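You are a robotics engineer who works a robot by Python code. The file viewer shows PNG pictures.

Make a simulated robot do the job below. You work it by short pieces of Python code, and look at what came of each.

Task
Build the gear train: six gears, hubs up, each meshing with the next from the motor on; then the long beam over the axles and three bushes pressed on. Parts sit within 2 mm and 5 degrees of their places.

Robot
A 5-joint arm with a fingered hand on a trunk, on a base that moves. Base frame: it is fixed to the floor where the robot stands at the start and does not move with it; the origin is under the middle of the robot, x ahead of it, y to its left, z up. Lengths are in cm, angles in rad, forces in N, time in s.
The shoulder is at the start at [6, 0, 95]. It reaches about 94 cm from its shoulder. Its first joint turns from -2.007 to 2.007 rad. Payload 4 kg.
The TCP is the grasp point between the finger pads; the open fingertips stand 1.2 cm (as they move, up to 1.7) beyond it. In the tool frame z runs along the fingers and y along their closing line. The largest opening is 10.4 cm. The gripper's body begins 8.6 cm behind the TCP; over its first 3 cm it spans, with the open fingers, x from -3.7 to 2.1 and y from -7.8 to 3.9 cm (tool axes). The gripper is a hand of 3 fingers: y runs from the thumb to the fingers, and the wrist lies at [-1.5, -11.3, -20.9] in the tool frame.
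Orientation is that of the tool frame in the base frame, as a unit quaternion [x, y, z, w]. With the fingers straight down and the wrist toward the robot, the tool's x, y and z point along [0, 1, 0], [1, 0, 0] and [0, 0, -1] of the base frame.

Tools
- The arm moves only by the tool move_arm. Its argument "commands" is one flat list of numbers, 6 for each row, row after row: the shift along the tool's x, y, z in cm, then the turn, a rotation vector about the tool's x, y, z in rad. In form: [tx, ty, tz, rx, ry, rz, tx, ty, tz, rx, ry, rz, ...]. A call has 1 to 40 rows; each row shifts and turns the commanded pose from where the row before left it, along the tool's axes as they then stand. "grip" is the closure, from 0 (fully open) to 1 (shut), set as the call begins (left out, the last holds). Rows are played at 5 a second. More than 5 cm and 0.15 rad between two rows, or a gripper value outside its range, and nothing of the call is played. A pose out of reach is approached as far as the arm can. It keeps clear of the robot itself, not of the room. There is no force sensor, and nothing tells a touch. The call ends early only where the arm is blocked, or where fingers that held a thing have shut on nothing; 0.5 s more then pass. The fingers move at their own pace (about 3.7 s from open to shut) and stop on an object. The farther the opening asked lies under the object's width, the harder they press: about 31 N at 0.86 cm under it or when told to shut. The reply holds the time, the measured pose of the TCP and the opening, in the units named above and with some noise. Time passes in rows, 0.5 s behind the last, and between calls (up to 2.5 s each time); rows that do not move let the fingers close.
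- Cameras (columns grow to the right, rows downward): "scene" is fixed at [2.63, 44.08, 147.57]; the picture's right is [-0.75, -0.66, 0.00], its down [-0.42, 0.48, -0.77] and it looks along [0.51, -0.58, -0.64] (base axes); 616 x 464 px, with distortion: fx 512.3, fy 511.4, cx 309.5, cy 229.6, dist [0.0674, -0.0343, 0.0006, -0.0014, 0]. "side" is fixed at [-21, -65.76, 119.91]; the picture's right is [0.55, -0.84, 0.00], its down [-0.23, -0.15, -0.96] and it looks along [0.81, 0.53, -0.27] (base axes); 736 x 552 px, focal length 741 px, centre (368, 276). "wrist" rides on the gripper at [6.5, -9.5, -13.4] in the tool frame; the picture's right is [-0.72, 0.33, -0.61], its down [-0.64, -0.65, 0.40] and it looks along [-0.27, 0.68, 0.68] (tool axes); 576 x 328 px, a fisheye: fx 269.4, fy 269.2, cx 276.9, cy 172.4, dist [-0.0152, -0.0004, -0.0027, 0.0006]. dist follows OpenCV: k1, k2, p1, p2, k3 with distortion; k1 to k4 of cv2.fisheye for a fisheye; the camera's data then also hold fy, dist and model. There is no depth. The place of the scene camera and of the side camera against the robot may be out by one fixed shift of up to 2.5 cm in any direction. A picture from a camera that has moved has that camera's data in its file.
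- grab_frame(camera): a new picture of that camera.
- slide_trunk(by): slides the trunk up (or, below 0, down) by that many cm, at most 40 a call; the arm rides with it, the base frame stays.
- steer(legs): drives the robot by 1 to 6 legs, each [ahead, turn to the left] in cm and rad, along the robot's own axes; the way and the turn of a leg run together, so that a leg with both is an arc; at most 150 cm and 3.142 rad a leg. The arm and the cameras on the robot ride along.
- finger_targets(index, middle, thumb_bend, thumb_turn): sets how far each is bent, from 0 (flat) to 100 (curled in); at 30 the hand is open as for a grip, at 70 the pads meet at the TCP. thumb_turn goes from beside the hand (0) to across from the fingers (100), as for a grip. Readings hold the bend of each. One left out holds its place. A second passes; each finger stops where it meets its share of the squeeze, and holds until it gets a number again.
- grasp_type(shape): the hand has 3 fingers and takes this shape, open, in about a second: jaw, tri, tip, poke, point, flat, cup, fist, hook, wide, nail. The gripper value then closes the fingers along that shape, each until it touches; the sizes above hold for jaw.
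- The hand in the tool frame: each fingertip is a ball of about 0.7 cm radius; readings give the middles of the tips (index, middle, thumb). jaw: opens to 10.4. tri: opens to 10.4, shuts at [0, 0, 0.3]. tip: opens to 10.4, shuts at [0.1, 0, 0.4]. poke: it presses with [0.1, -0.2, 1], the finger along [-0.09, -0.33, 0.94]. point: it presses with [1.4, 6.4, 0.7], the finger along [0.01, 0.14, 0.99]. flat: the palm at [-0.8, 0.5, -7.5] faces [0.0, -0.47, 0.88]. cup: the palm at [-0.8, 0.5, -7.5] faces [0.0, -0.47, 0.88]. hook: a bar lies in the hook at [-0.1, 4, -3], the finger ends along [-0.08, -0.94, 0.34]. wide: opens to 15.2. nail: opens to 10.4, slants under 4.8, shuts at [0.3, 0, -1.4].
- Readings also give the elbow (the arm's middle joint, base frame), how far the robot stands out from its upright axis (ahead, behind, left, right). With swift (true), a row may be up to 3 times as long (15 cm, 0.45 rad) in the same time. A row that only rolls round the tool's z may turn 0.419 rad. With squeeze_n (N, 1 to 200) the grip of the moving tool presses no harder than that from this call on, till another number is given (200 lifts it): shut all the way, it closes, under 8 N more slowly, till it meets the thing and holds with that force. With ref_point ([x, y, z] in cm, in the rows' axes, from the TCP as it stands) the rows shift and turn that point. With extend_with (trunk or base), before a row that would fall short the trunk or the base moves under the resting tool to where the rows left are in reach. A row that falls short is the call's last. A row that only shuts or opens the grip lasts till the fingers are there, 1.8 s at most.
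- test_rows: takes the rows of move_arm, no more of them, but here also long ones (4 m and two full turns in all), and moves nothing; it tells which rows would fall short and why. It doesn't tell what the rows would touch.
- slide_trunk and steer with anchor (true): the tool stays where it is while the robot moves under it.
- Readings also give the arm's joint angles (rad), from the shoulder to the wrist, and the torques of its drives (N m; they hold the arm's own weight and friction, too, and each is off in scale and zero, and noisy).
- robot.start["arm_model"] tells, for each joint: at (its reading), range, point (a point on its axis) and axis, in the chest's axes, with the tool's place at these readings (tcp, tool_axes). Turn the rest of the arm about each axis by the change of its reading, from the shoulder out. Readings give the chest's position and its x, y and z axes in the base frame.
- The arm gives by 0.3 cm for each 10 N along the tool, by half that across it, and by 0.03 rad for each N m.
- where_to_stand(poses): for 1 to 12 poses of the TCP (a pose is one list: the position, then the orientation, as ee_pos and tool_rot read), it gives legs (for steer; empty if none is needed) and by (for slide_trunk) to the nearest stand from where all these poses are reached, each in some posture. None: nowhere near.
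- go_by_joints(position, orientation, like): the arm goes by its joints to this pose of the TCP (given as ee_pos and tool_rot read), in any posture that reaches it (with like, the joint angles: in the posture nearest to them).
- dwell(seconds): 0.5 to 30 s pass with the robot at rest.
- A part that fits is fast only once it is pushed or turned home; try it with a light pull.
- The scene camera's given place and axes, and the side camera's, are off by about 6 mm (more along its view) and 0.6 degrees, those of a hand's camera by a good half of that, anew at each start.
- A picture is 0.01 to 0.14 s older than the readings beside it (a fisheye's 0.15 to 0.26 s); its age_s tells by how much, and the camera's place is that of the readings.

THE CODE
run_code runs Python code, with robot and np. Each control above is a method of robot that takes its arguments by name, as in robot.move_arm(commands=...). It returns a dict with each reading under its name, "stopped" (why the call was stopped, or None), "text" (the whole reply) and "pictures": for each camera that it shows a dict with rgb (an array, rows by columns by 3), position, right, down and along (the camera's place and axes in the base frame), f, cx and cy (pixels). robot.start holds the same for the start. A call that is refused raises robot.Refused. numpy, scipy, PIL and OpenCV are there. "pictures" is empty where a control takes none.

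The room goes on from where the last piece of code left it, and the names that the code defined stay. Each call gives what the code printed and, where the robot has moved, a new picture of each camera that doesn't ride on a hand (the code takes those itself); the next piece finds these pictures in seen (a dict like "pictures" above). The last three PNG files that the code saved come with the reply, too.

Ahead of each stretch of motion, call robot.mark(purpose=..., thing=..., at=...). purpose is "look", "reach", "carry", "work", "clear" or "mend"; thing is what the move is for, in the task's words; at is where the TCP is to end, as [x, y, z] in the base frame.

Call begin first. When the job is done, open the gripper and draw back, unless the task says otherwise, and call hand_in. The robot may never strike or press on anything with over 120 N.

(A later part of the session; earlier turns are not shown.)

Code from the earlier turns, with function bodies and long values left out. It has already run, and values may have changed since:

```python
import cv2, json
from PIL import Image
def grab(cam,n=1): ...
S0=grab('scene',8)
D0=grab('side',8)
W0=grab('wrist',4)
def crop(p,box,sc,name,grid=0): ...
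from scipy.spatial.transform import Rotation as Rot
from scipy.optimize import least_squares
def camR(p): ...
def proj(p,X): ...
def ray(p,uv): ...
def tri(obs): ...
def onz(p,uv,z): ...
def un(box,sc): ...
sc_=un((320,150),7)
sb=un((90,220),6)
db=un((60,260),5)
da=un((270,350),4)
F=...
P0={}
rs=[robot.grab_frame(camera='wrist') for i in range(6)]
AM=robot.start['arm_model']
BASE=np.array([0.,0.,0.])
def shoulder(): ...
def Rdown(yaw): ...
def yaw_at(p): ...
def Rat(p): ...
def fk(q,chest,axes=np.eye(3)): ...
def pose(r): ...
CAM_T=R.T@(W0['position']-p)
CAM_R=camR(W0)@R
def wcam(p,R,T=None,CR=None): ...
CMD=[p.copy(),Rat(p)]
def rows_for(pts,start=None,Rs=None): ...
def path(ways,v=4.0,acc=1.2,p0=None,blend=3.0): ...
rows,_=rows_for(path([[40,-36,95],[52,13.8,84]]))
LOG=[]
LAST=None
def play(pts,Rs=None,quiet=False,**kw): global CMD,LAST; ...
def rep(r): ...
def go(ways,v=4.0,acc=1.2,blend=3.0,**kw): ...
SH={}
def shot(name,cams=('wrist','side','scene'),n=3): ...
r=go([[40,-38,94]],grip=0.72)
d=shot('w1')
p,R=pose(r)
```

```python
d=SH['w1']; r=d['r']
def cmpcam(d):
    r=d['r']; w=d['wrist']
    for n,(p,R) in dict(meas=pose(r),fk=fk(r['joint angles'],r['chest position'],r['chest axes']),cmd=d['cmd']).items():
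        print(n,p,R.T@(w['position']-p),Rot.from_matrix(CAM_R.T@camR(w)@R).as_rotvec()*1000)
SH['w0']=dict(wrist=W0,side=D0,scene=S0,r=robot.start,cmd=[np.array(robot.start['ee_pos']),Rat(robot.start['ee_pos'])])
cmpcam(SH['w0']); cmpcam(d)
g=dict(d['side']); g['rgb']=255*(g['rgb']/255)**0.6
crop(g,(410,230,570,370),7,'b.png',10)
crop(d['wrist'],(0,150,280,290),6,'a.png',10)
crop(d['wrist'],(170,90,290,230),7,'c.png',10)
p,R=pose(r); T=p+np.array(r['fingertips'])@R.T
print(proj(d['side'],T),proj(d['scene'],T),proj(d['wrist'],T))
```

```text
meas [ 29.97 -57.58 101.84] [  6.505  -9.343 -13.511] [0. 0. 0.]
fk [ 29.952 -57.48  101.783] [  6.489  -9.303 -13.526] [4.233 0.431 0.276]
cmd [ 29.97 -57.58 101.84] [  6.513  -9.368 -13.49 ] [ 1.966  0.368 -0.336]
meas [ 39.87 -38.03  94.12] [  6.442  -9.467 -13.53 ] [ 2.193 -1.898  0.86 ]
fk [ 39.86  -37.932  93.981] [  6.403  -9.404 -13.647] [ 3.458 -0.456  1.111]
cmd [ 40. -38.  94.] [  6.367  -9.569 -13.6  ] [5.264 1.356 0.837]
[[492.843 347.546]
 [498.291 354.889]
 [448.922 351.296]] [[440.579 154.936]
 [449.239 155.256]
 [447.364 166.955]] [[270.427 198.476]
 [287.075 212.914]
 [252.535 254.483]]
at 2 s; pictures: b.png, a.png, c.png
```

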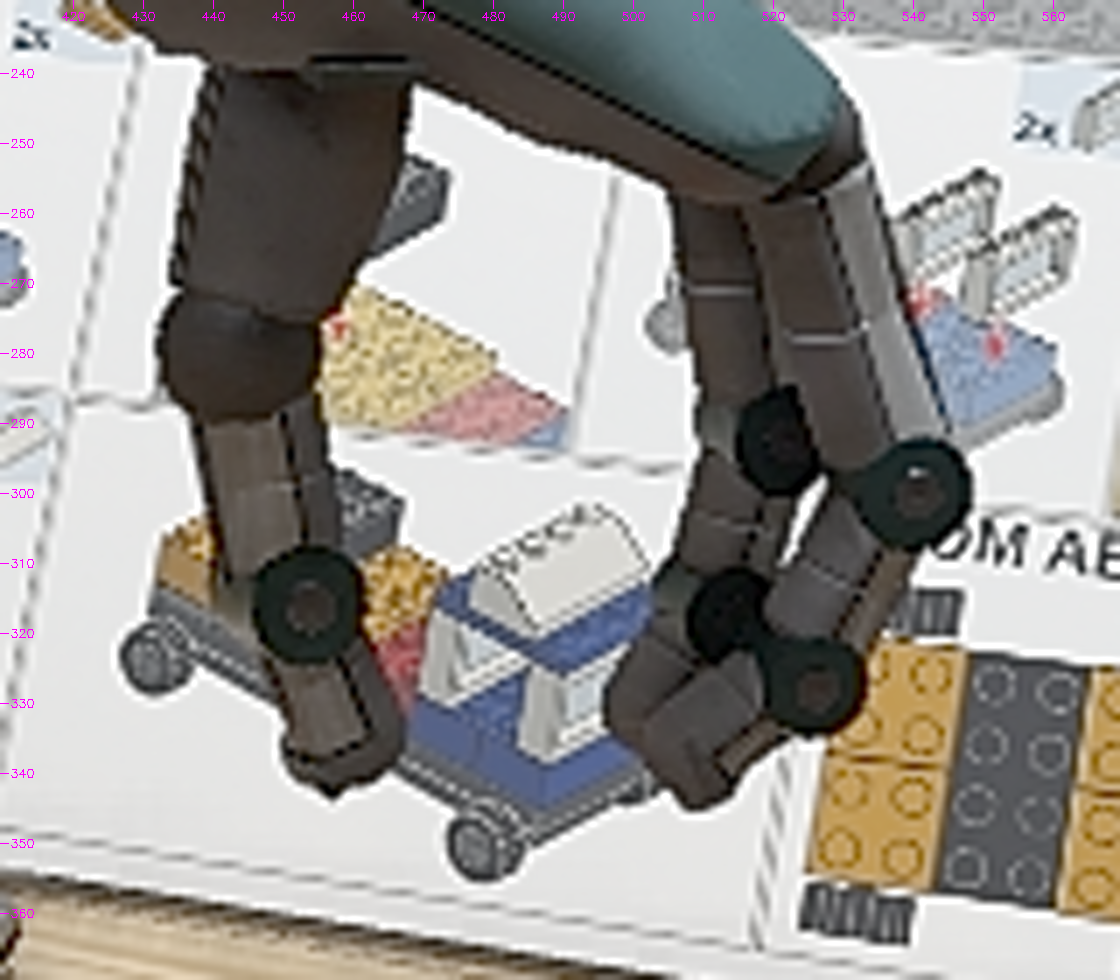

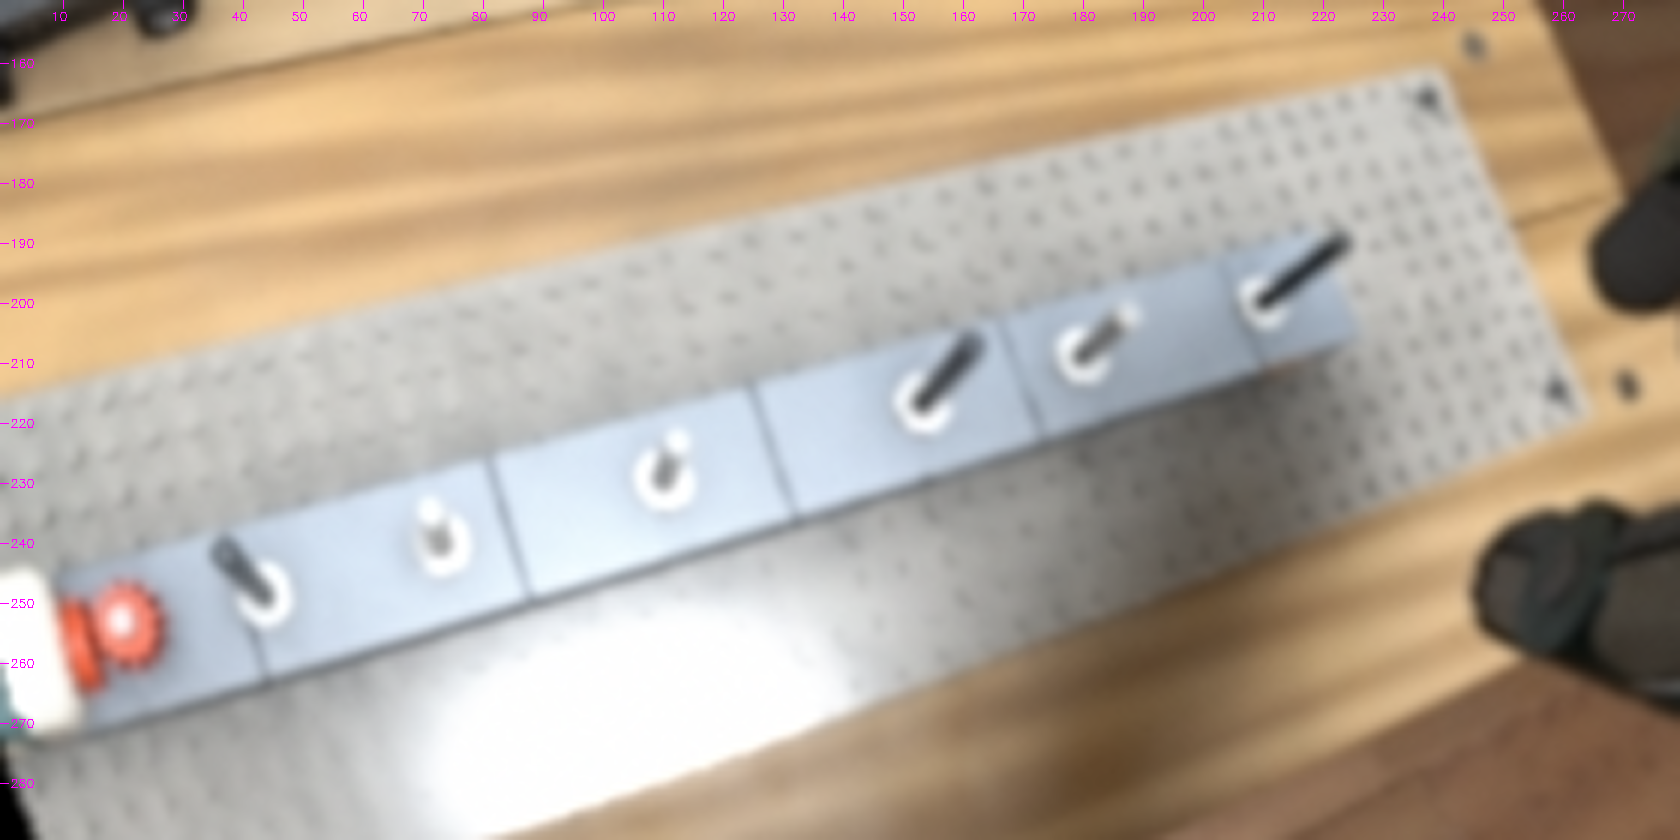

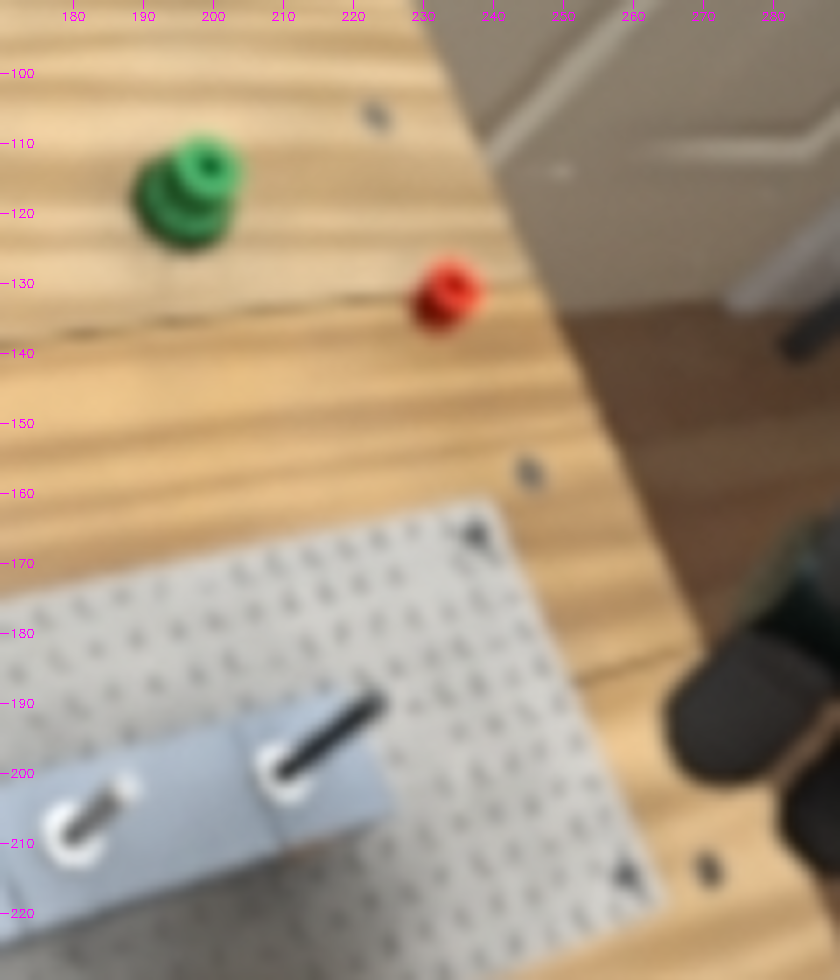

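```python
r=go([[46,-6,91]])
d=shot('w2'); cmpcam(d)
crop(d['wrist'],(0,0,440,328),3.5,'a.png',20)
r=go([[50.5,11,87.5]])
d=shot('w3'); cmpcam(d)
crop(d['wrist'],(0,0,440,328),3.5,'b.png',20)
```

```text
t 5.1 cmd [46. -6. 91.] meas-cmd [ 0.01 -0.2  -0.02] rot [ 0.     0.    -0.001] gap 2.99 stop None
   tips [[0.54, 2.14, 0.37], [-1.18, 2.17, 0.45], [0.01, -2.31, 0.32]] bend [59.0, 59.0, 58.0, 100.0] tq [-1.4, -5.76, -0.57, -7.76, 0.15, -0.59, 0.06] chest [0.03, 0.09, 94.89]
meas [46.01 -6.2  90.98] [  6.447  -9.443 -13.54 ] [ 4.257  1.348 -1.858]
fk [46.076 -5.989 90.9  ] [  6.214  -9.442 -13.644] [ 2.584 -0.007 -2.419]
cmd [46. -6. 91.] [  6.262  -9.39  -13.52 ] [ 4.256  1.35  -2.828]
t 7.1 cmd [50.5 11.  87.5] meas-cmd [ 0.06 -0.2   0.08] rot [ 0.002 -0.001  0.001] gap 2.99 stop None
   tips [[0.54, 2.14, 0.37], [-1.18, 2.17, 0.45], [0.01, -2.31, 0.32]] bend [59.0, 59.0, 58.0, 100.0] tq [-1.56, -9.65, -0.61, -6.87, 0.17, -0.69, 0.06] chest [0.02, 0.09, 94.89]
meas [50.56 10.8  87.58] [  6.55   -9.471 -13.547] [ 1.808  2.634 -1.677]
fk [50.607 11.046 87.52 ] [  6.271  -9.602 -13.605] [ 3.672  0.038 -0.278]
cmd [50.5 11.  87.5] [  6.312  -9.484 -13.62 ] [ 3.362  1.373 -0.273]
at 7 s; pictures: scene, side, a.png, b.png
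```

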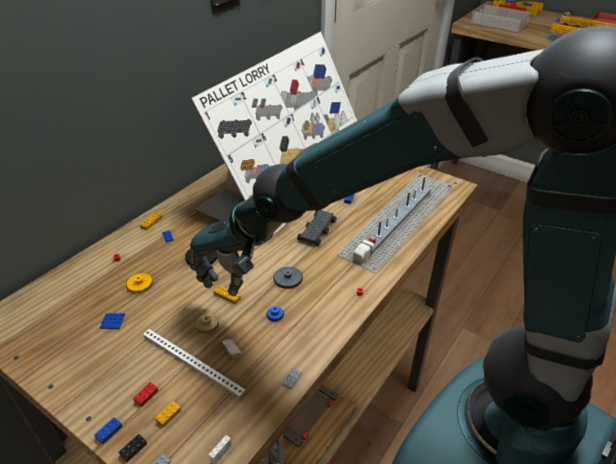

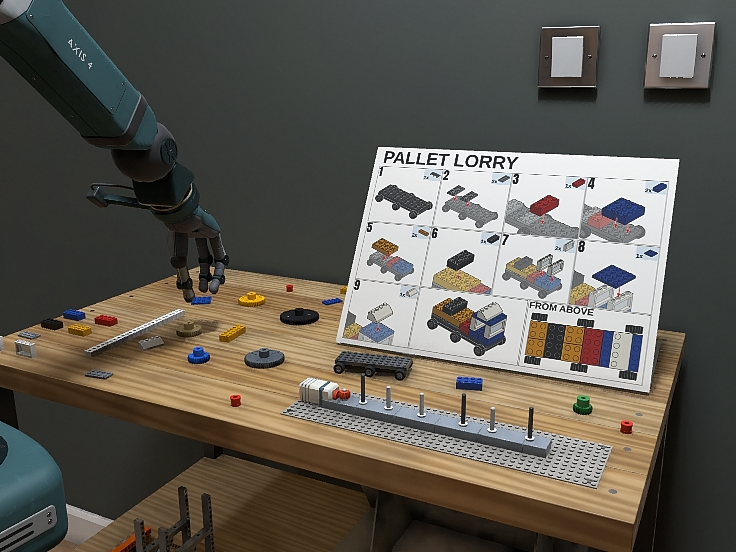

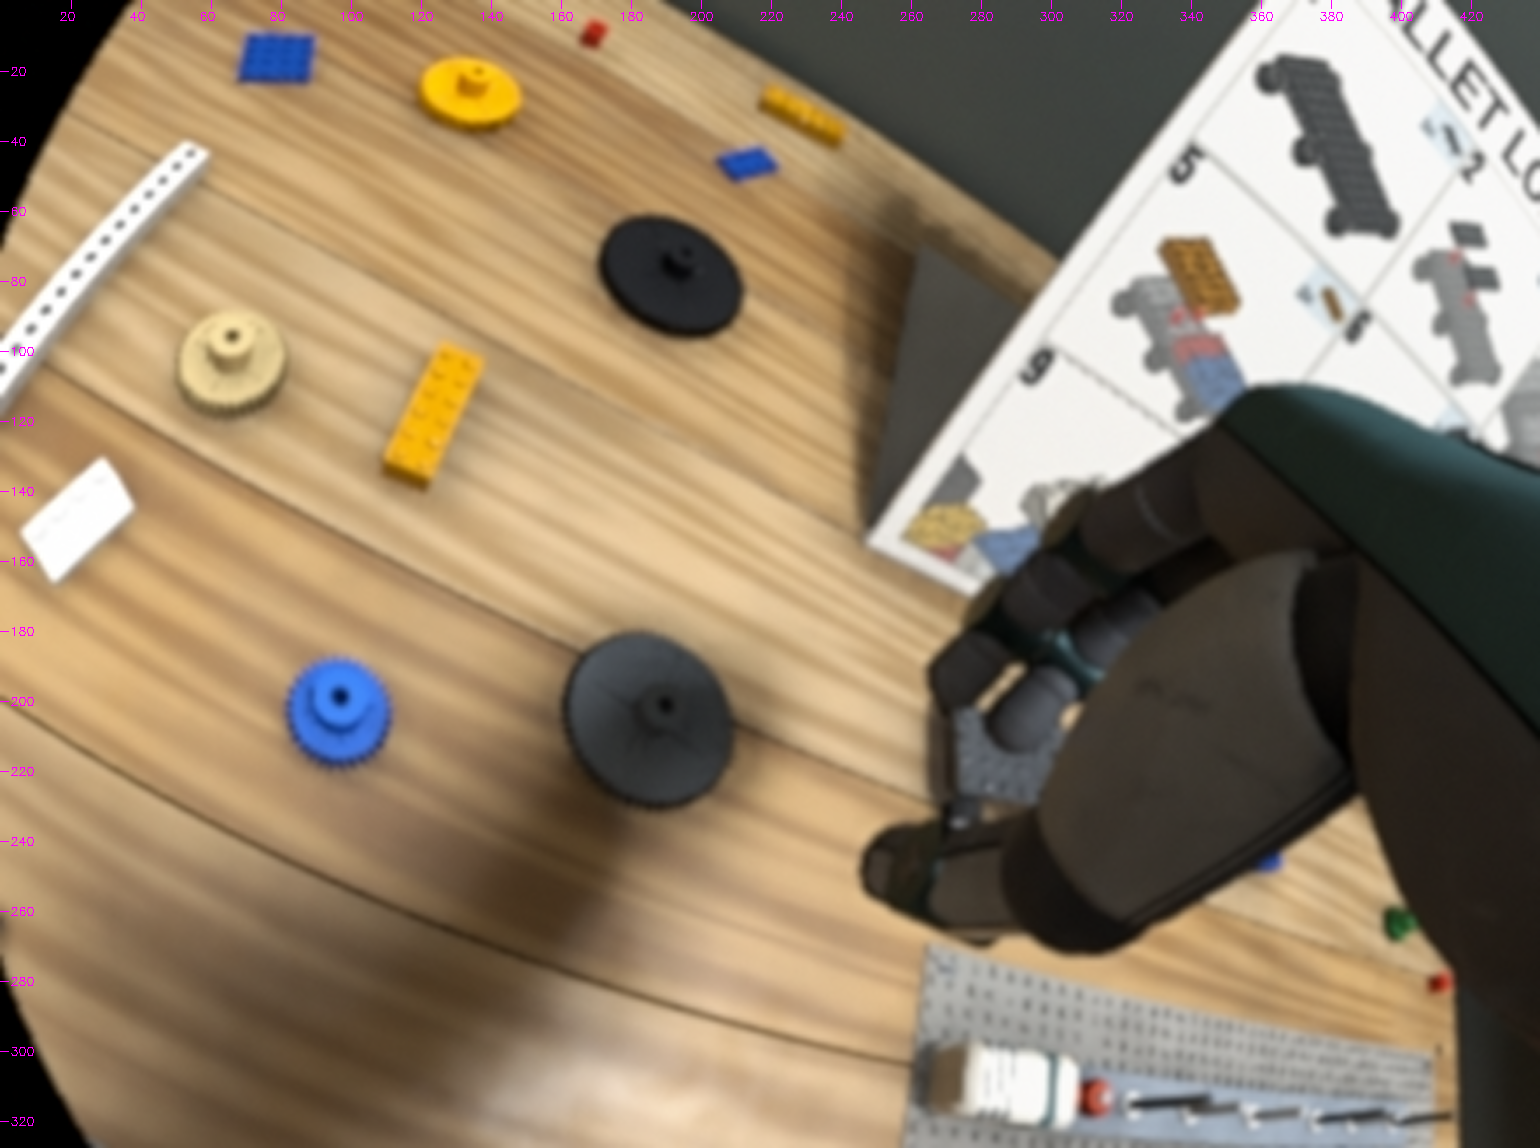

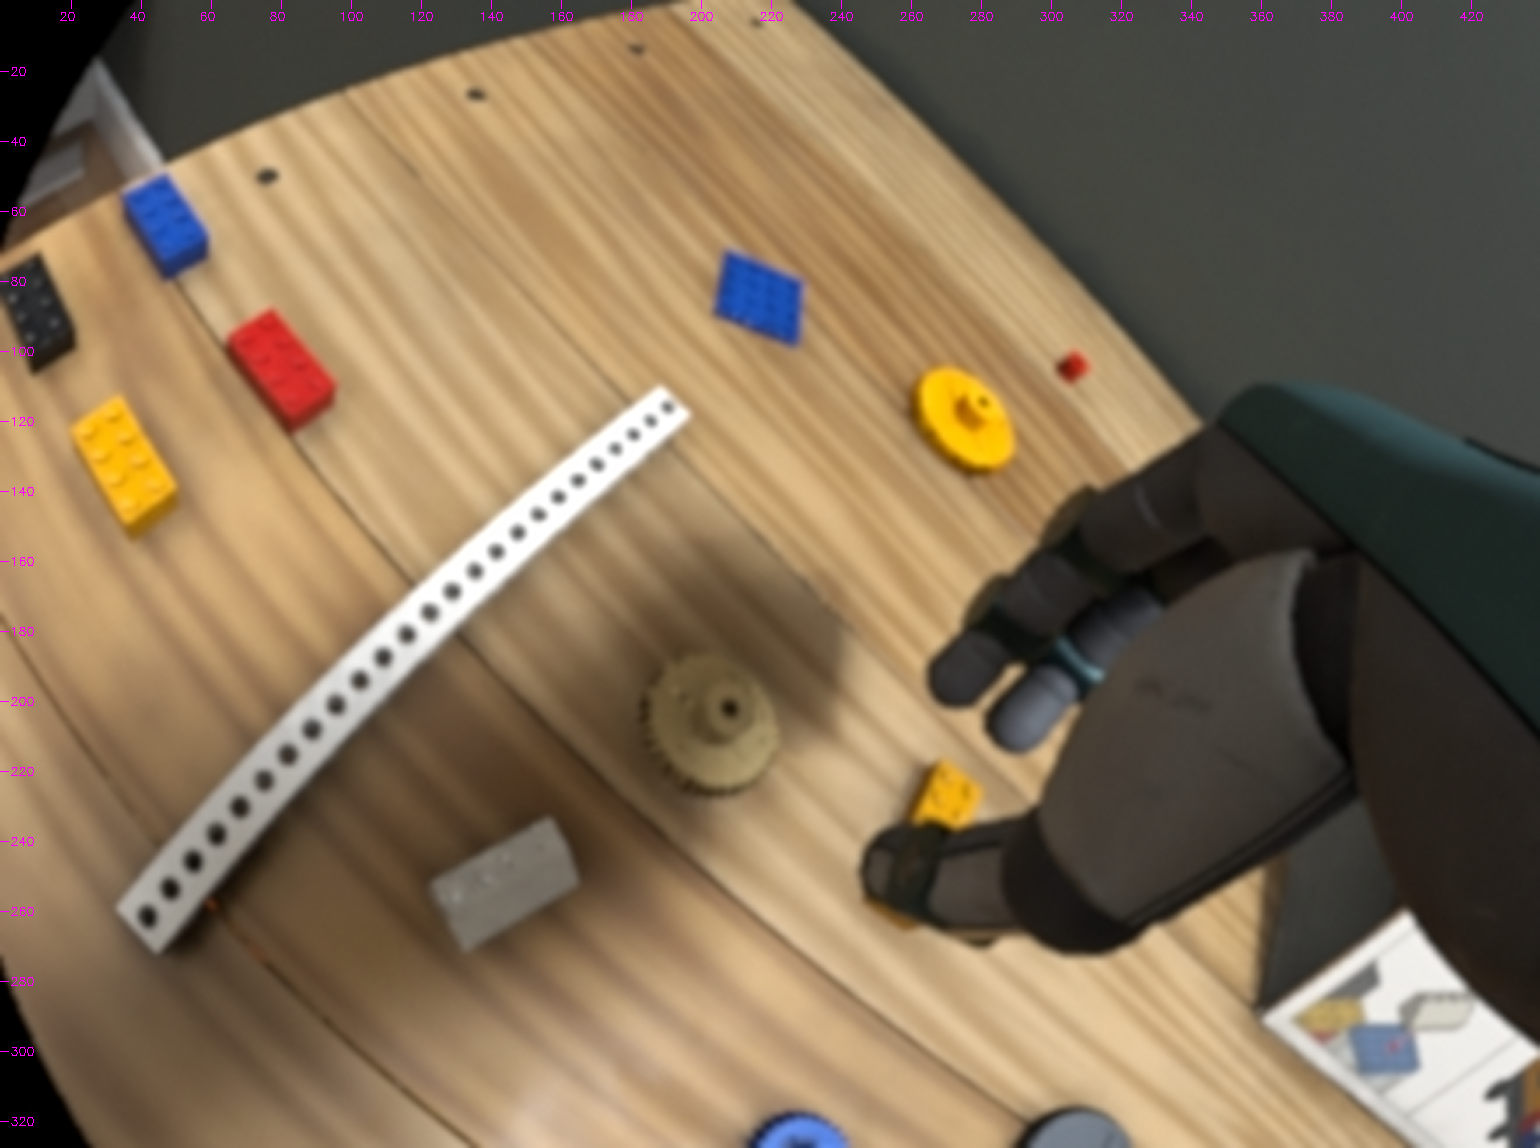

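```python
def gray(p,w=(1/3,1/3,1/3)): return np.asarray(p['rgb'],float)@np.array(w)
def blob(p,uv,rad=3.5,sign=-1,w=(1/3,1/3,1/3),s0=None):
    g=gray(p,w); u,v=uv
    for it in range(2):
        ys,xs=np.mgrid[max(0,int(v-rad-1)):min(g.shape[0],int(v+rad+2)),max(0,int(u-rad-1)):min(g.shape[1],int(u+rad+2))]
        wt=np.clip(rad+0.5-np.hypot(xs-u,ys-v),0,1); m=wt>0; x,y,z,wt=xs[m],ys[m],g[ys[m],xs[m]],wt[m]
        def f(a):
            dx,dy=x-a[0],y-a[1]; e=np.exp(-0.5*((a[2]*dx+a[4]*dy)**2+(a[3]*dy)**2))
            return wt*(a[5]+sign*a[6]*e-z)
        s=s0 or rad/2.3
        a=least_squares(f,[u,v,1/s,1/s,0,z.max() if sign<0 else z.min(),np.ptp(z)]).x; u,v=a[:2]
    return np.array([u,v])
OBS=[]  # (shot, cam, name, uv, sigma)
def add(s,c,n,uv,sig=0.5,rad=None,**kw):
    if rad:
        q=blob(SH[s][c],uv,rad,**kw)
        if np.linalg.norm(q-uv)>2.0: print('far',s,c,n,uv,q); return
        uv=q
    OBS.append((s,c,n,np.array(uv,float),sig))
for k,(a,b) in F.items():
    if k.startswith('beam'): add('w0','side','h0' if k=='beam0' else 'h24',b); continue
    hole=k in('yellow','black','tan','blue','grey')
    add('w0','scene',k,a,0.35 if hole or k.endswith('b') else 0.6); add('w0','side',k,b,0.4)
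def beamholes(s,c,uv0,uv1,z,rad,rng=range(25),sig=0.6):
    p=SH[s][c]; A,B=onz(p,uv0,z),onz(p,uv1,z)
    for i in rng: add(s,c,f'h{i}',proj(p,A+(B-A)*i/24)[0],sig,rad)
beamholes('w0','scene',sb(346,676),sb(900,1027),82.1,2.0)
u35=un((0,0),3.5)
beamholes('w3','wrist',u35(668,407),u35(147,916),80.8,3.2)
a1=un((0,150),6); c1=un((170,90),7)
for k,uv in dict(pin=a1(122,621),a1b=a1(264,595),a1t=a1(225,550),a2b=a1(441,544),a2t=a1(431,511),a3b=a1(664,480),a3t=a1(677,442),a4b=a1(923,402),a4t=a1(970,345),a5b=a1(1082,355),a5t=a1(1128,315),a6b=a1(1262,302),a6t=a1(1340,243),green=c1(210,165),bushR=c1(455,285),s1=c1(376,117),s2=c1(530,472),s3=c1(709,870),p1=c1(475,536),p2=c1(627,876)).items(): add('w1','wrist',k,uv,0.4)
for k,uv in dict(tan=u35(232,336),blue=u35(340,696),grey=u35(665,705),yellow=u35(478,72),black=u35(686,253),h0=u35(191,153)).items(): add('w2','wrist',k,uv,0.3,3.0 if k in('tan','blue','grey') else 2.2)
for k,uv in dict(bushL=u35(597,28),bushR=u35(1443,983),a1b=u35(1131,1105),a1t=u35(1207,1101),a6t=u35(1449,1116)).items(): add('w2','wrist',k,uv,0.8)
for k,uv in dict(tan=u35(730,708),yellow=u35(983,402),t1=u35(267,177),t2=u35(476,94),t3=u35(637,49)).items(): add('w3','wrist',k,uv,0.3,2.5 if k=='yellow' else 4)
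add('w3','wrist','bushL',u35(1079,362),0.8)
for k,uv in dict(s1=sc_(470,64),s2=sc_(702,146),s3=sc_(947,232),p1=sc_(699,180),p2=sc_(906,251),t1=(88.5,418.5),t2=(50,386),t3=(16,357)).items(): add('w0','scene',k,uv,0.35,3)
for k,uv in dict(s1=da(1476,257),s2=da(1429,397),s3=da(1371,566),p1=da(1333,388),p2=da(1278,525),t1=db(161,253),t2=db(356,182),t3=db(531,117)).items(): add('w0','side',k,uv,0.5)
u25=un((0,0),2.5)
for k,uv in dict(green=u25(17,326),bushR=u25(106,329),a6b=u25(45,540),a6t=u25(29,518),s1=u25(91,272),s2=u25(143,388),s3=u25(219,523)).items(): add('w0','wrist',k,uv,0.7)
AXS=dict(pin=-2.4,a1=0,a2=3.2,a3=7.2,a4=12.0,a5=15.2,a6=19.2)
GEARS=['tan','blue','grey','yellow','green','black']; BUSH=['bushL','bushM','bushR']; MARKS=['s1','s2','s3','t1','t2','t3','p1','p2']
V=dict(scene=np.zeros(6),side=np.zeros(6),mount=np.zeros(6),shift=np.zeros(3),zt=np.array([80.]),h=np.array([1.8,1.0,0.8,1.3,3.8,4.7,2.3,0.1]),ax=np.array([43.3,-22.6,-1.46]),beam=np.array([57,21.5,-3.0]))
for k in GEARS+BUSH: V[k]=P0[k][:2].copy()
for k in MARKS: V[k]=onz(S0,[o[3] for o in OBS if o[1]=='scene' and o[2]==k][0],81.25)[:2]
def pt(n,V):
    zt=V['zt'][0]; h=V['h']
    if n in GEARS: return np.r_[V[n],zt+h[0]]
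    if n in BUSH: return np.r_[V[n],zt+h[1]]
    if n in MARKS: return np.r_[V[n],zt+(h[7] if n[0]=='p' else 0.01)]
    if n in V: return V[n]
    if n[0]=='h':
        b=V['beam']; s=0.8*int(n[1:]); return np.array([b[0]+s*np.cos(b[2]),b[1]+s*np.sin(b[2]),zt+h[2]])
    a=V['ax']; s=AXS[n if n=='pin' else n[:2]]
    z=h[6] if n=='pin' else h[3] if n[2]=='b' else h[3]+h[0] if n[2]=='g' else h[5] if n[1] in '146' else h[4]
    return np.array([a[0]+s*np.cos(a[2]),a[1]+s*np.sin(a[2]),zt+z])
def adj(p,x):
    q={k:v for k,v in p.items()}; R=camR(p); q['position']=p['position']+R.T@x[:3]
    q['right'],q['down'],q['along']=Rot.from_rotvec(x[3:]).as_matrix()@R; return q
def cam(s,c,V_=None):
    V_=V_ or V; p=SH[s][c]
    if c!='wrist': return adj(p,V_[c])
    return adj(p,V_['mount']+V_.get('n_'+s,0))
def bundle(verbose=True):
    global V
    for o in OBS:
        if o[1]=='wrist': V.setdefault('n_'+o[0],np.zeros(6))
    ks=list(V); ix=np.cumsum([0]+[len(V[k]) for k in ks])
    grp={}
    for o in OBS: grp.setdefault(o[:2],[]).append(o)
    def unp(x): return {k:x[ix[i]:ix[i+1]] for i,k in enumerate(ks)}
    def res(x,show=False):
        W=unp(x); out=[]
        for (s,c),L in grp.items():
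            e=proj(cam(s,c,W),[pt(o[2],W) for o in L])-np.array([o[3] for o in L])
            out.append((e/np.array([o[4] for o in L])[:,None]).ravel())
            if show: print(s,c,len(L),'rms',np.sqrt((e**2).mean()).round(2),[(o[2],x.round(1).tolist()) for o,x in zip(L,e) if np.abs(x).max()>0.8])
        for c,p in(('scene',S0),('side',D0)): out+=[(W[c][:3]-camR(p)@W['shift'])/np.array([.5,.5,.9]),W[c][3:]/0.01]
        out+=[W['shift']/1.5,W['mount'][:3]/0.3,W['mount'][3:]/0.006]
        for k in ks:
            if k.startswith('n_'): out+=[W[k][:3]/0.05,W[k][3:]/0.0015]
        for f in EXTRA: out.append(f(W))
        return np.concatenate(out)
    sol=least_squares(res,np.concatenate([V[k] for k in ks]),loss='soft_l1',f_scale=2,x_scale='jac')
    V=unp(sol.x); sd=unp(np.sqrt(np.diag(np.linalg.pinv(sol.jac.T@sol.jac))))
    if verbose:
        res(sol.x,True)
        for k in ks:
            if k not in MARKS and (verbose>1 or not k.startswith('n_')): print(k,V[k],'+-',sd[k])
EXTRA=[]
bundle(2)
for s in('w1','w3'):
    r=SH[s]['r']; p,R=pose(r); T=p+np.array(r['fingertips'])@R.T
    print(proj(cam(s,'side'),T).tolist(),proj(cam(s,'wrist'),T).tolist())
```

```text
w0 scene 55 rms 0.15 []
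w0 side 32 rms 0.18 []
w3 wrist 31 rms 0.11 []
w1 wrist 20 rms 0.2 []
w2 wrist 11 rms 0.26 []
w0 wrist 7 rms 0.34 [('green', [-1.1, -0.3])]
scene [ 0.258  1.582  0.143 -0.003 -0.001  0.006] +- [0.255 0.362 0.294 0.002 0.003 0.003]
side [-0.888  1.911  0.653 -0.001 -0.002 -0.006] +- [0.25  0.379 0.196 0.001 0.004 0.001]
mount [-0.13   0.354 -0.481  0.006  0.001 -0.003] +- [0.242 0.185 0.28  0.003 0.002 0.003]
shift [-0.646  0.484 -1.591] +- [0.473 0.421 0.545]
zt [79.858] +- [0.369]
h [1.722 1.02  0.808 1.441 3.907 4.813 2.45  0.244] +- [0.036 0.043 0.042 0.035 0.041 0.041 0.057 0.044]
ax [ 42.987 -22.351  -1.467] +- [0.111 0.165 0.004]
beam [56.694 21.651 -3.007] +- [0.149 0.205 0.004]
tan [51.325 14.049] +- [0.14  0.187]
blue [44.462  5.127] +- [0.117 0.168]
grey [48.91  -2.658] +- [0.114 0.182]
yellow [67.473 16.039] +- [0.163 0.24 ]
green [ 56.748 -43.302] +- [0.166 0.212]
black [65.115  4.1  ] +- [0.141 0.233]
bushL [76.264 14.99 ] +- [0.184 0.275]
bushM [36.963 -8.489] +- [0.125 0.16 ]
bushR [ 54.514 -48.774] +- [0.179 0.206]
n_w3 [ 0.008  0.011  0.054  0.001 -0.001 -0.001] +- [0.045 0.046 0.05  0.001 0.001 0.001]
n_w1 [ 0.072 -0.001  0.023  0.    -0.002 -0.001] +- [0.055 0.042 0.044 0.001 0.002 0.001]
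n_w2 [-0.052  0.019 -0.047 -0.001  0.001  0.002] +- [0.048 0.041 0.046 0.001 0.001 0.001]
n_w0 [-0.025 -0.021 -0.041 -0.001  0.002 -0.   ] +- [0.051 0.047 0.053 0.001 0.002 0.001]
[[502.1671335840924, 328.07708442570294], [507.9535689869922, 334.99782894701264], [458.03748434557167, 331.86221644032287]] [[271.1748441142328, 191.2347435452787], [287.48872666569093, 205.49768129682377], [253.99748491451308, 245.40211452686134]]
[[202.59703043329364, 285.95632579223536], [212.91537466022842, 287.579250352097], [188.2032807817011, 294.5343695734372]] [[272.3272755965171, 190.87316452426674], [288.5478969679926, 205.10779568959612], [255.38925204825154, 245.09242389376374]]
at 7 s; pictures: none, as the robot has not moved
```

```python
def tcp_of(s):
    # TCP pose implied by the wrist camera's reported place
    w=SH[s]['wrist']; R=camR(w).T@CAM_R; return w['position']-R@CAM_T,R
def upd_nominal():
    global CAM_T,CAM_R
    Ts=[];Rs=[]
    for s,d in SH.items():
        if 'wrist' in d:
            p,R=pose(d['r']); Ts.append(R.T@(d['wrist']['position']-p)); Rs.append(camR(d['wrist'])@R)
    CAM_T=np.mean(Ts,0); CAM_R=Rot.from_matrix(Rs).mean().as_matrix(); print(CAM_T,np.std(Ts,0))
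upd_nominal()
def view(s,c,ctr,half,sc,name=None,balls=(),circ=(),pts=(),gam=1.0,grid=10):
    q=cam(s,c); u=proj(q,ctr)[0] if len(ctr)==3 else np.array(ctr); H,W=q['rgb'].shape[:2]
    hx,hy=(half,half) if np.isscalar(half) else half
    x0=int(np.clip(u[0]-hx,0,W-2*hx)); y0=int(np.clip(u[1]-hy,0,H-2*hy))
    im=crop(255*(q['rgb']/255)**gam,(x0,y0,x0+2*hx,y0+2*hy),sc,None,grid)
    tp=lambda X:(((proj(q,X)-[x0,y0]+0.5)*sc-0.5)*16).round().astype(np.int32)
    a=np.linspace(0,2*np.pi,48)[:,None]
    for X,r_ in balls:
        d=X-q['position']; e1=np.cross(d,[0,0,1.]); e1/=np.linalg.norm(e1); e2=np.cross(d,e1); e2/=np.linalg.norm(e2)
        cv2.polylines(im,[tp(X+r_*(np.cos(a)*e1+np.sin(a)*e2))],True,(0,255,255),1,cv2.LINE_AA,4)
    for cc in circ:
        X,r_=cc[:2]; Rc=cc[2] if len(cc)>2 else np.eye(3)
        cv2.polylines(im,[tp(np.array(X)+r_*(np.cos(a)*Rc[:,0]+np.sin(a)*Rc[:,1]))],True,(0,255,0),1,cv2.LINE_AA,4)
    for X in pts: cv2.circle(im,tuple(int(t) for t in tp(X)[0]),32,(255,0,255),-1,cv2.LINE_AA,4)
    if name: Image.fromarray(im).save(name)
    return im
def tips(s):
    p,R=tcp_of(s); return p+np.array(SH[s]['r']['fingertips'])@R.T
def sheet(ims,name):
    h=max(i.shape[0] for i in ims); Image.fromarray(np.hstack([np.pad(i,((0,h-i.shape[0]),(0,4),(0,0))) for i in ims])).save(name)
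EXTRA=[lambda W:(W['zt']-80.0)/0.05]
bundle(0); print(V['mount'],V['zt'],V['tan'])
for s,n in(('w1','a.png'),('w2','b.png'),('w3','c.png')):
    T=tips(s); B=[(t,0.7) for t in T]
    sheet([view(s,'wrist',T.mean(0),50,6,balls=B,gam=0.6),view(s,'side',T.mean(0),42,7,balls=B,gam=0.6),view(s,'scene',T.mean(0),27,10,balls=B,gam=0.6)],n)
```

```text
[  6.486  -9.431 -13.532] [0.044 0.052 0.013]
[-0.056  0.301 -0.58   0.006  0.001 -0.003] [79.997] [51.316 14.057]
at 7 s; pictures: a.png, b.png, c.png
```

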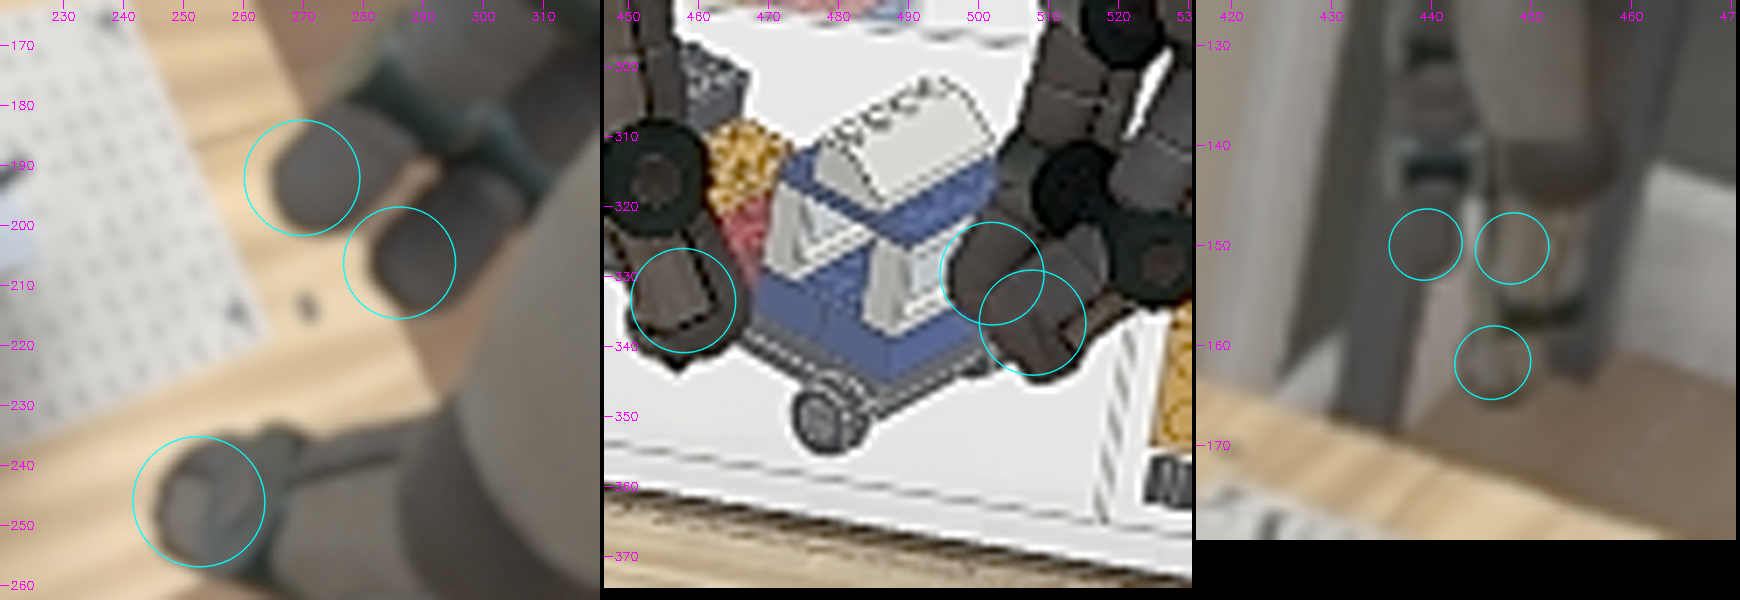

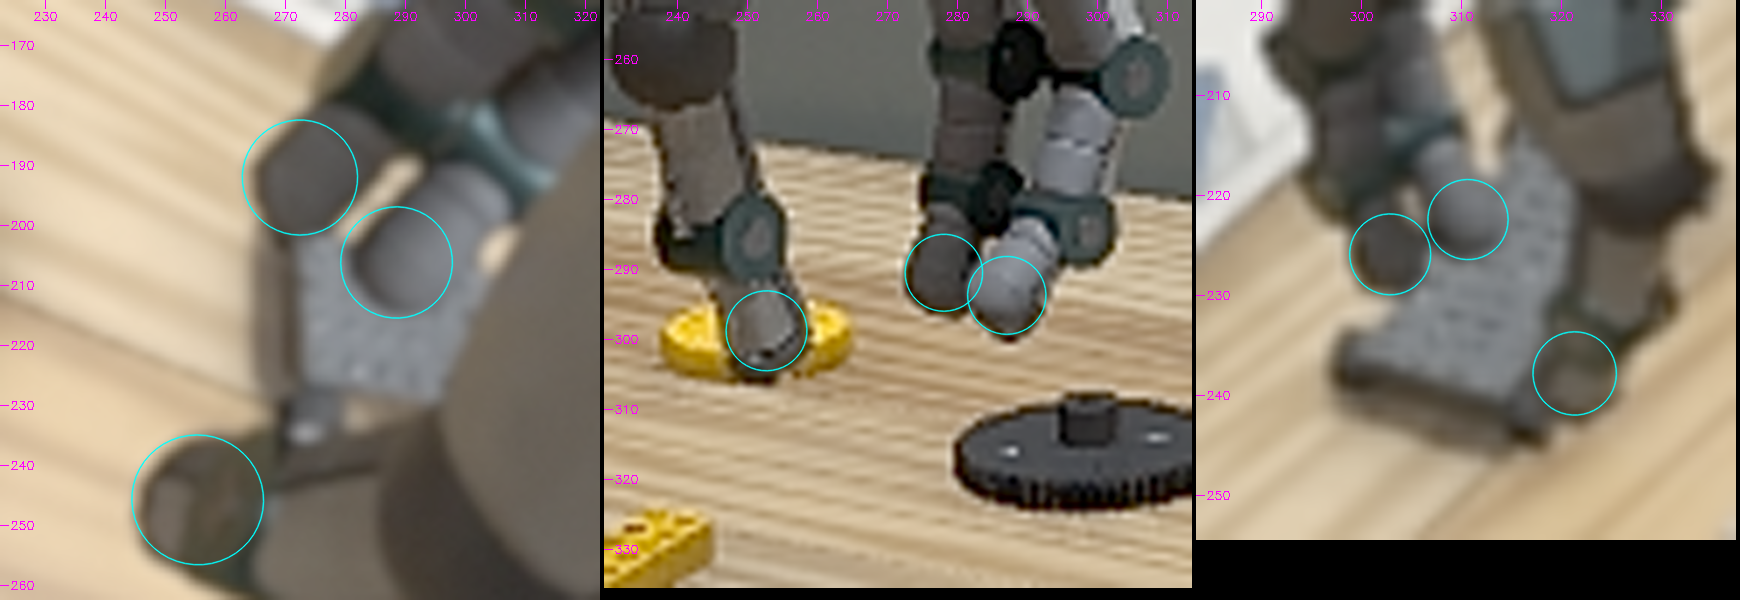

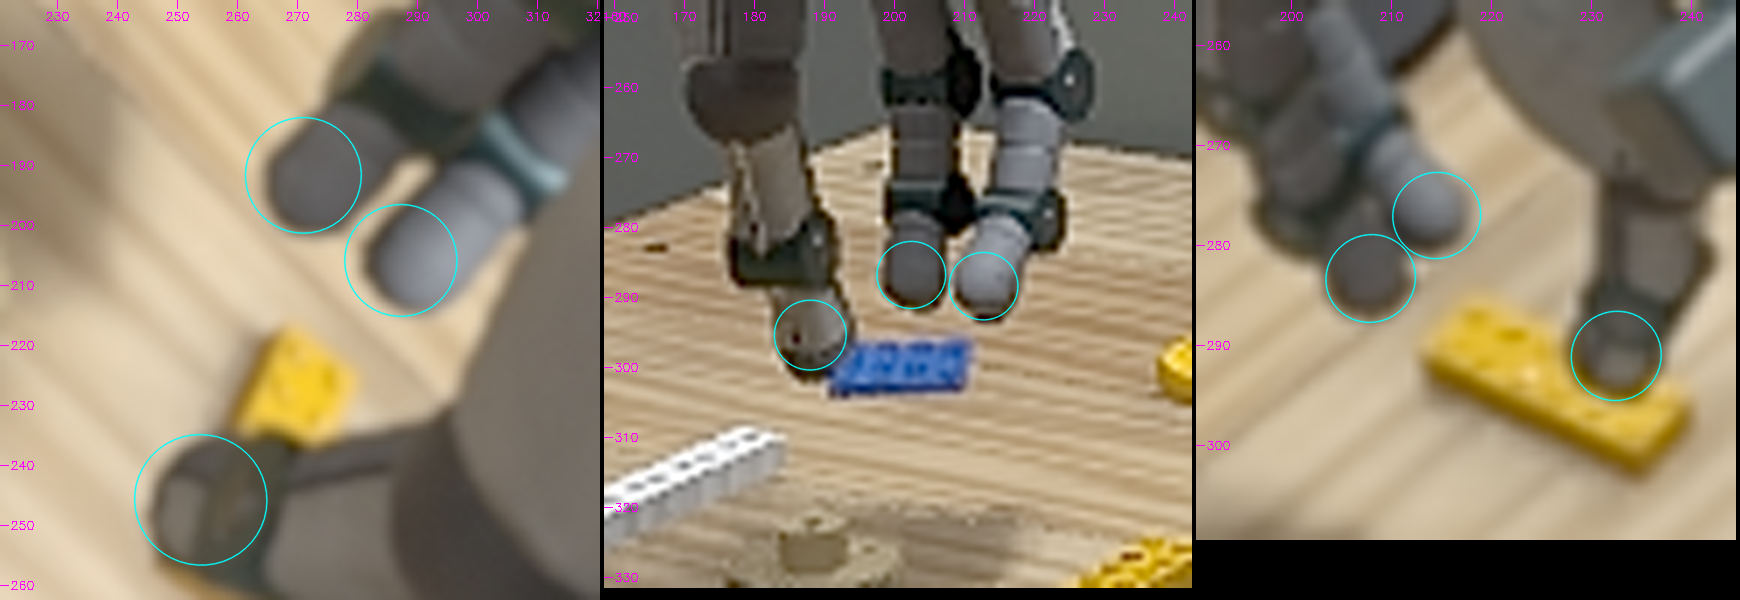

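```python
RAD=dict(tan=1.89,blue=1.49,grey=2.69,yellow=2.29,green=1.09,black=3.09)
def gearc(k,xy,z0=80.0,R=np.eye(3),td=0.72,th=1.76,rh=0.64):
    b=np.r_[xy[:2],z0]; n=R[:,2]
    return [(b,RAD[k],R),(b+td*n,RAD[k],R),(b+td*n,rh,R),(b+th*n,rh,R),(b+th*n,0.25,R)]
sheet([view('w0','side',pt(k,V)-[0,0,.9],(22 if k=='grey' else 14,16),16,circ=gearc(k,V[k]),gam=0.7) for k in('green','blue','grey')],'a.png')
sheet([view('w0','side',pt(k,V)-[0,0,.5],10,24,circ=[(np.r_[V[k],80.],0.64),(np.r_[V[k],81.04],0.64),(np.r_[V[k],81.04],0.25)],gam=0.7) for k in('bushM','bushR')]+[view('w0','side',pt('bushR',V)-[0,0,.5],10,24,gam=0.7)],'b.png')
sheet([view('w2','wrist',pt('blue',V),26,11,circ=gearc('blue',V['blue'])),view('w3','wrist',pt('tan',V),28,10,circ=gearc('tan',V['tan']),gam=0.7),view('w2','wrist',pt('blue',V),26,11)],'c.png')
```

```text
at 7 s; pictures: a.png, b.png, c.png
```

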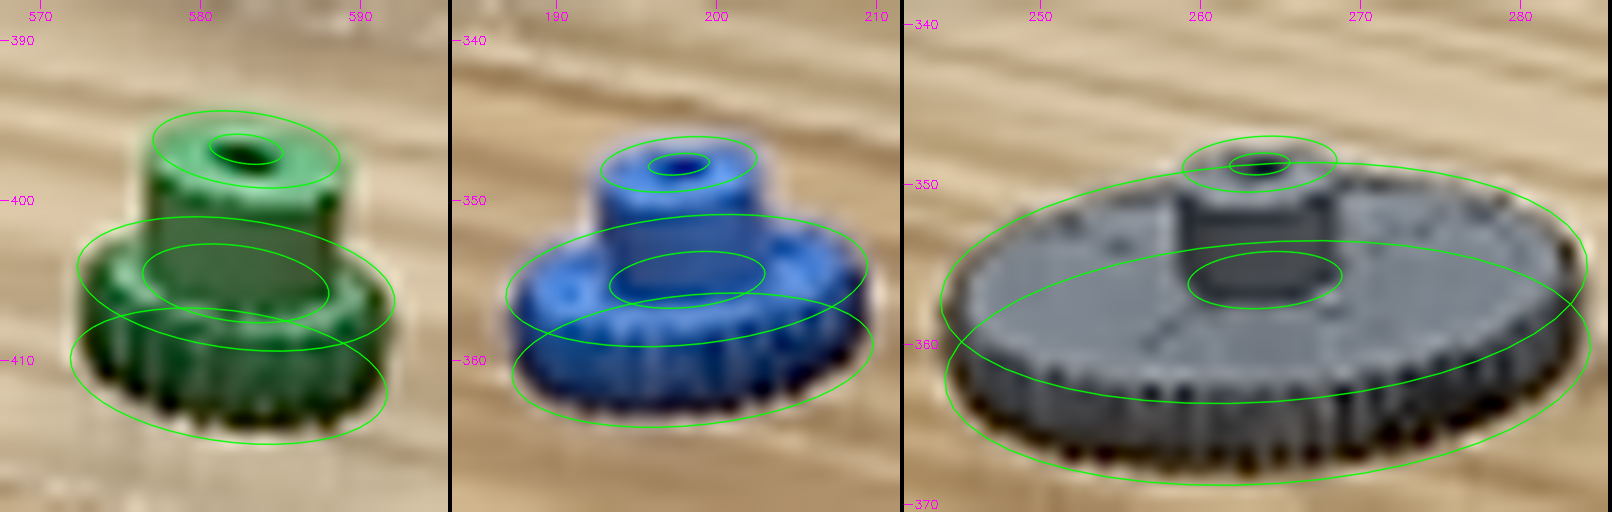

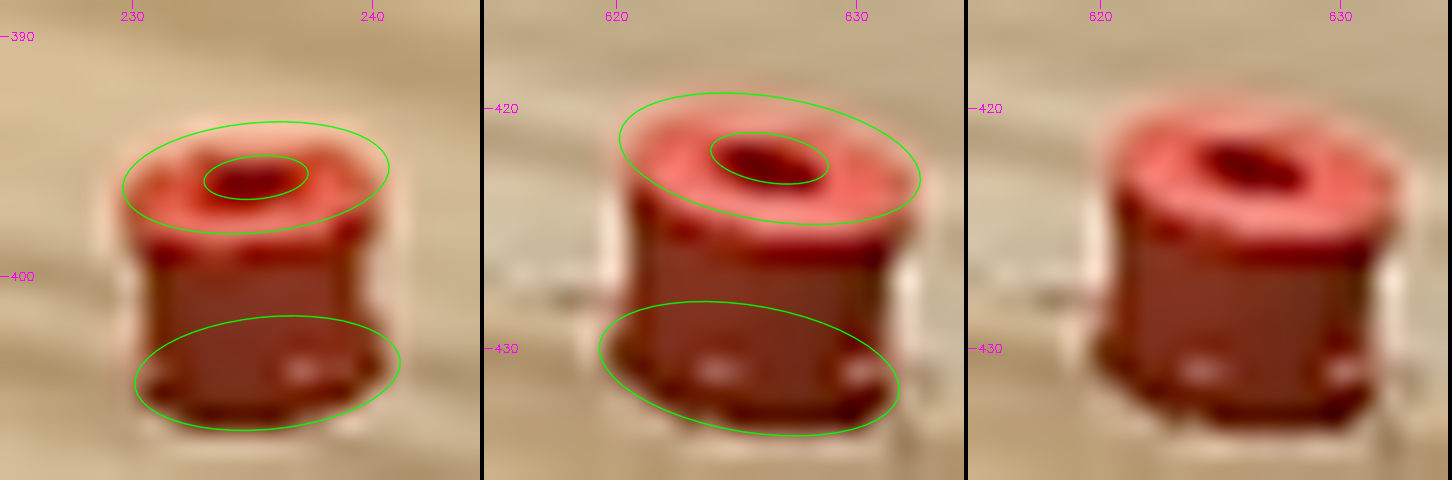

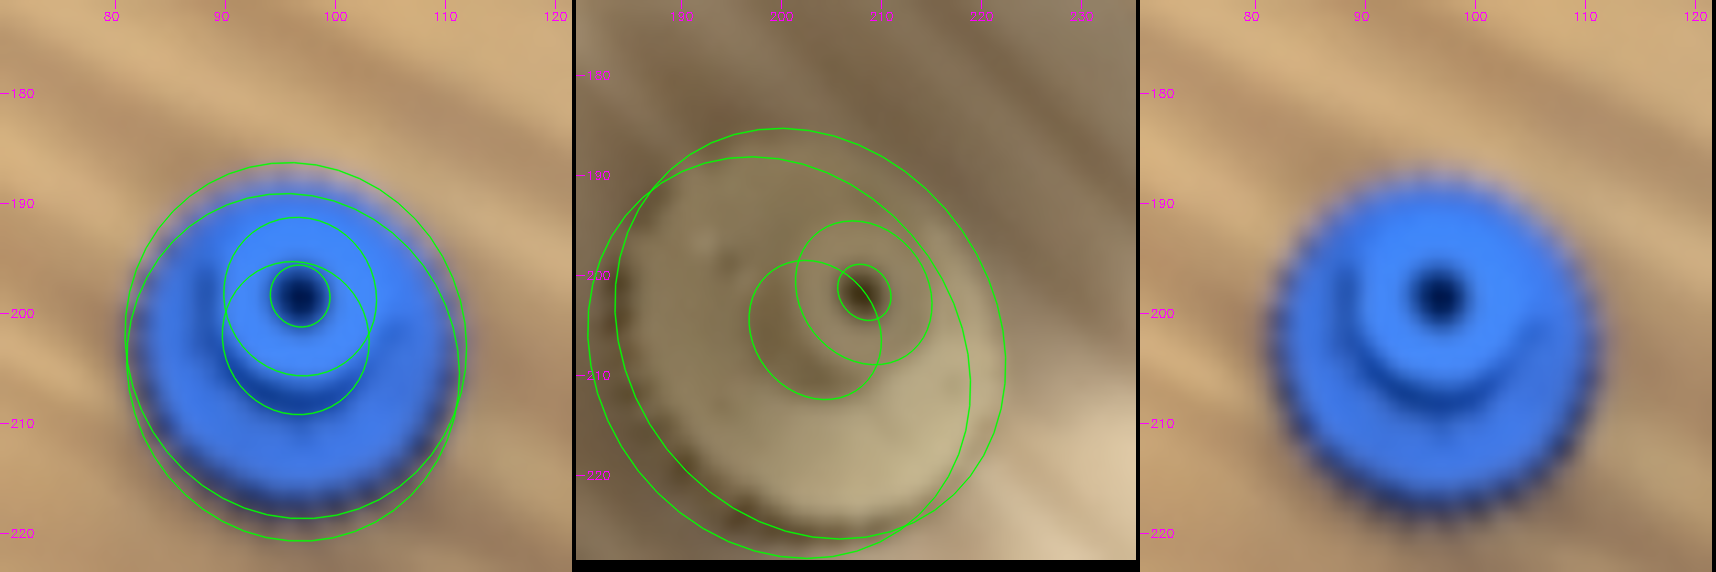

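```python
def est(s):
    p1,R1=tcp_of(s); p2,R2=pose(SH[s]['r']); return (p1+p2)/2,Rot.from_matrix([R1,R2]).mean().as_matrix()
def terr(s):
    p,R=est(s); c=SH[s]['cmd']; return c[1].T@(p-c[0])
for s in('w1','w2','w3'): print(terr(s))
def tcp_for(xy,z,off):
    p=np.r_[xy[:2],z]
    for i in range(4): p=np.r_[xy[:2],z]-Rat(p)@np.r_[off[:2],0]
    return p
HUB=np.array([-0.32,0.10]); ERR=np.array([-0.2,0.0])
g=tcp_for(V['tan'],82.3,HUB+ERR)
robot.mark(purpose='reach',thing='tan gear',at=[g[0],g[1],81.9])
r=go([g+[0,0,2.5],g],v=2,acc=0.8,grip=0.80,squeeze_n=12)
d=shot('tan0'); print(terr('tan0'))
def gearc(k,xy,z0=80.08,R=np.eye(3),td=0.7,th=1.6,rh=0.7):
    b=np.r_[xy[:2],z0]; n=R[:,2]
    return [(b,RAD[k]-.03,R),(b+td*n,RAD[k]-.03,R),(b+th*n,rh,R),(b+th*n,0.25,R)]
def tri_view(s,ctr,name='a.png',circ=(),pts=(),balls=True,z=1.0):
    B=[(t,0.66) for t in tips(s)] if balls else ()
    f=lambda **k:[view(s,'wrist',ctr,int(48/z),6*z,gam=0.65,**k),view(s,'side',ctr,int(29/z),10*z,gam=0.65,**k),view(s,'scene',ctr,int(20/z),14*z,gam=0.65,**k)]
    A=f(balls=B,circ=circ,pts=pts); C=f()
    sheet([np.vstack([a,c]) for a,c in zip(A,C)],name)
tri_view('tan0',pt('tan',V),circ=gearc('tan',V['tan']))
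```

```text
[-0.117 -0.073 -0.112]
[-0.225  0.052  0.003]
[-0.195 -0.008 -0.093]
t 8.8 cmd [51.076 14.529 82.3  ] meas-cmd [-0.086 -0.089  0.12 ] rot [-0.003  0.002  0.001] gap 2.0 stop None
   tips [[0.56, 1.44, 0.24], [-1.07, 1.55, 0.31], [0.07, -1.09, 0.06]] bend [66.0, 63.0, 64.0, 100.0] tq [-1.13, -11.58, -0.68, -6.3, 0.16, -0.64, 0.05] chest [0.02, 0.09, 94.89]
[-0.048 -0.16  -0.089]
at 9 s; pictures: scene, side, a.png
```

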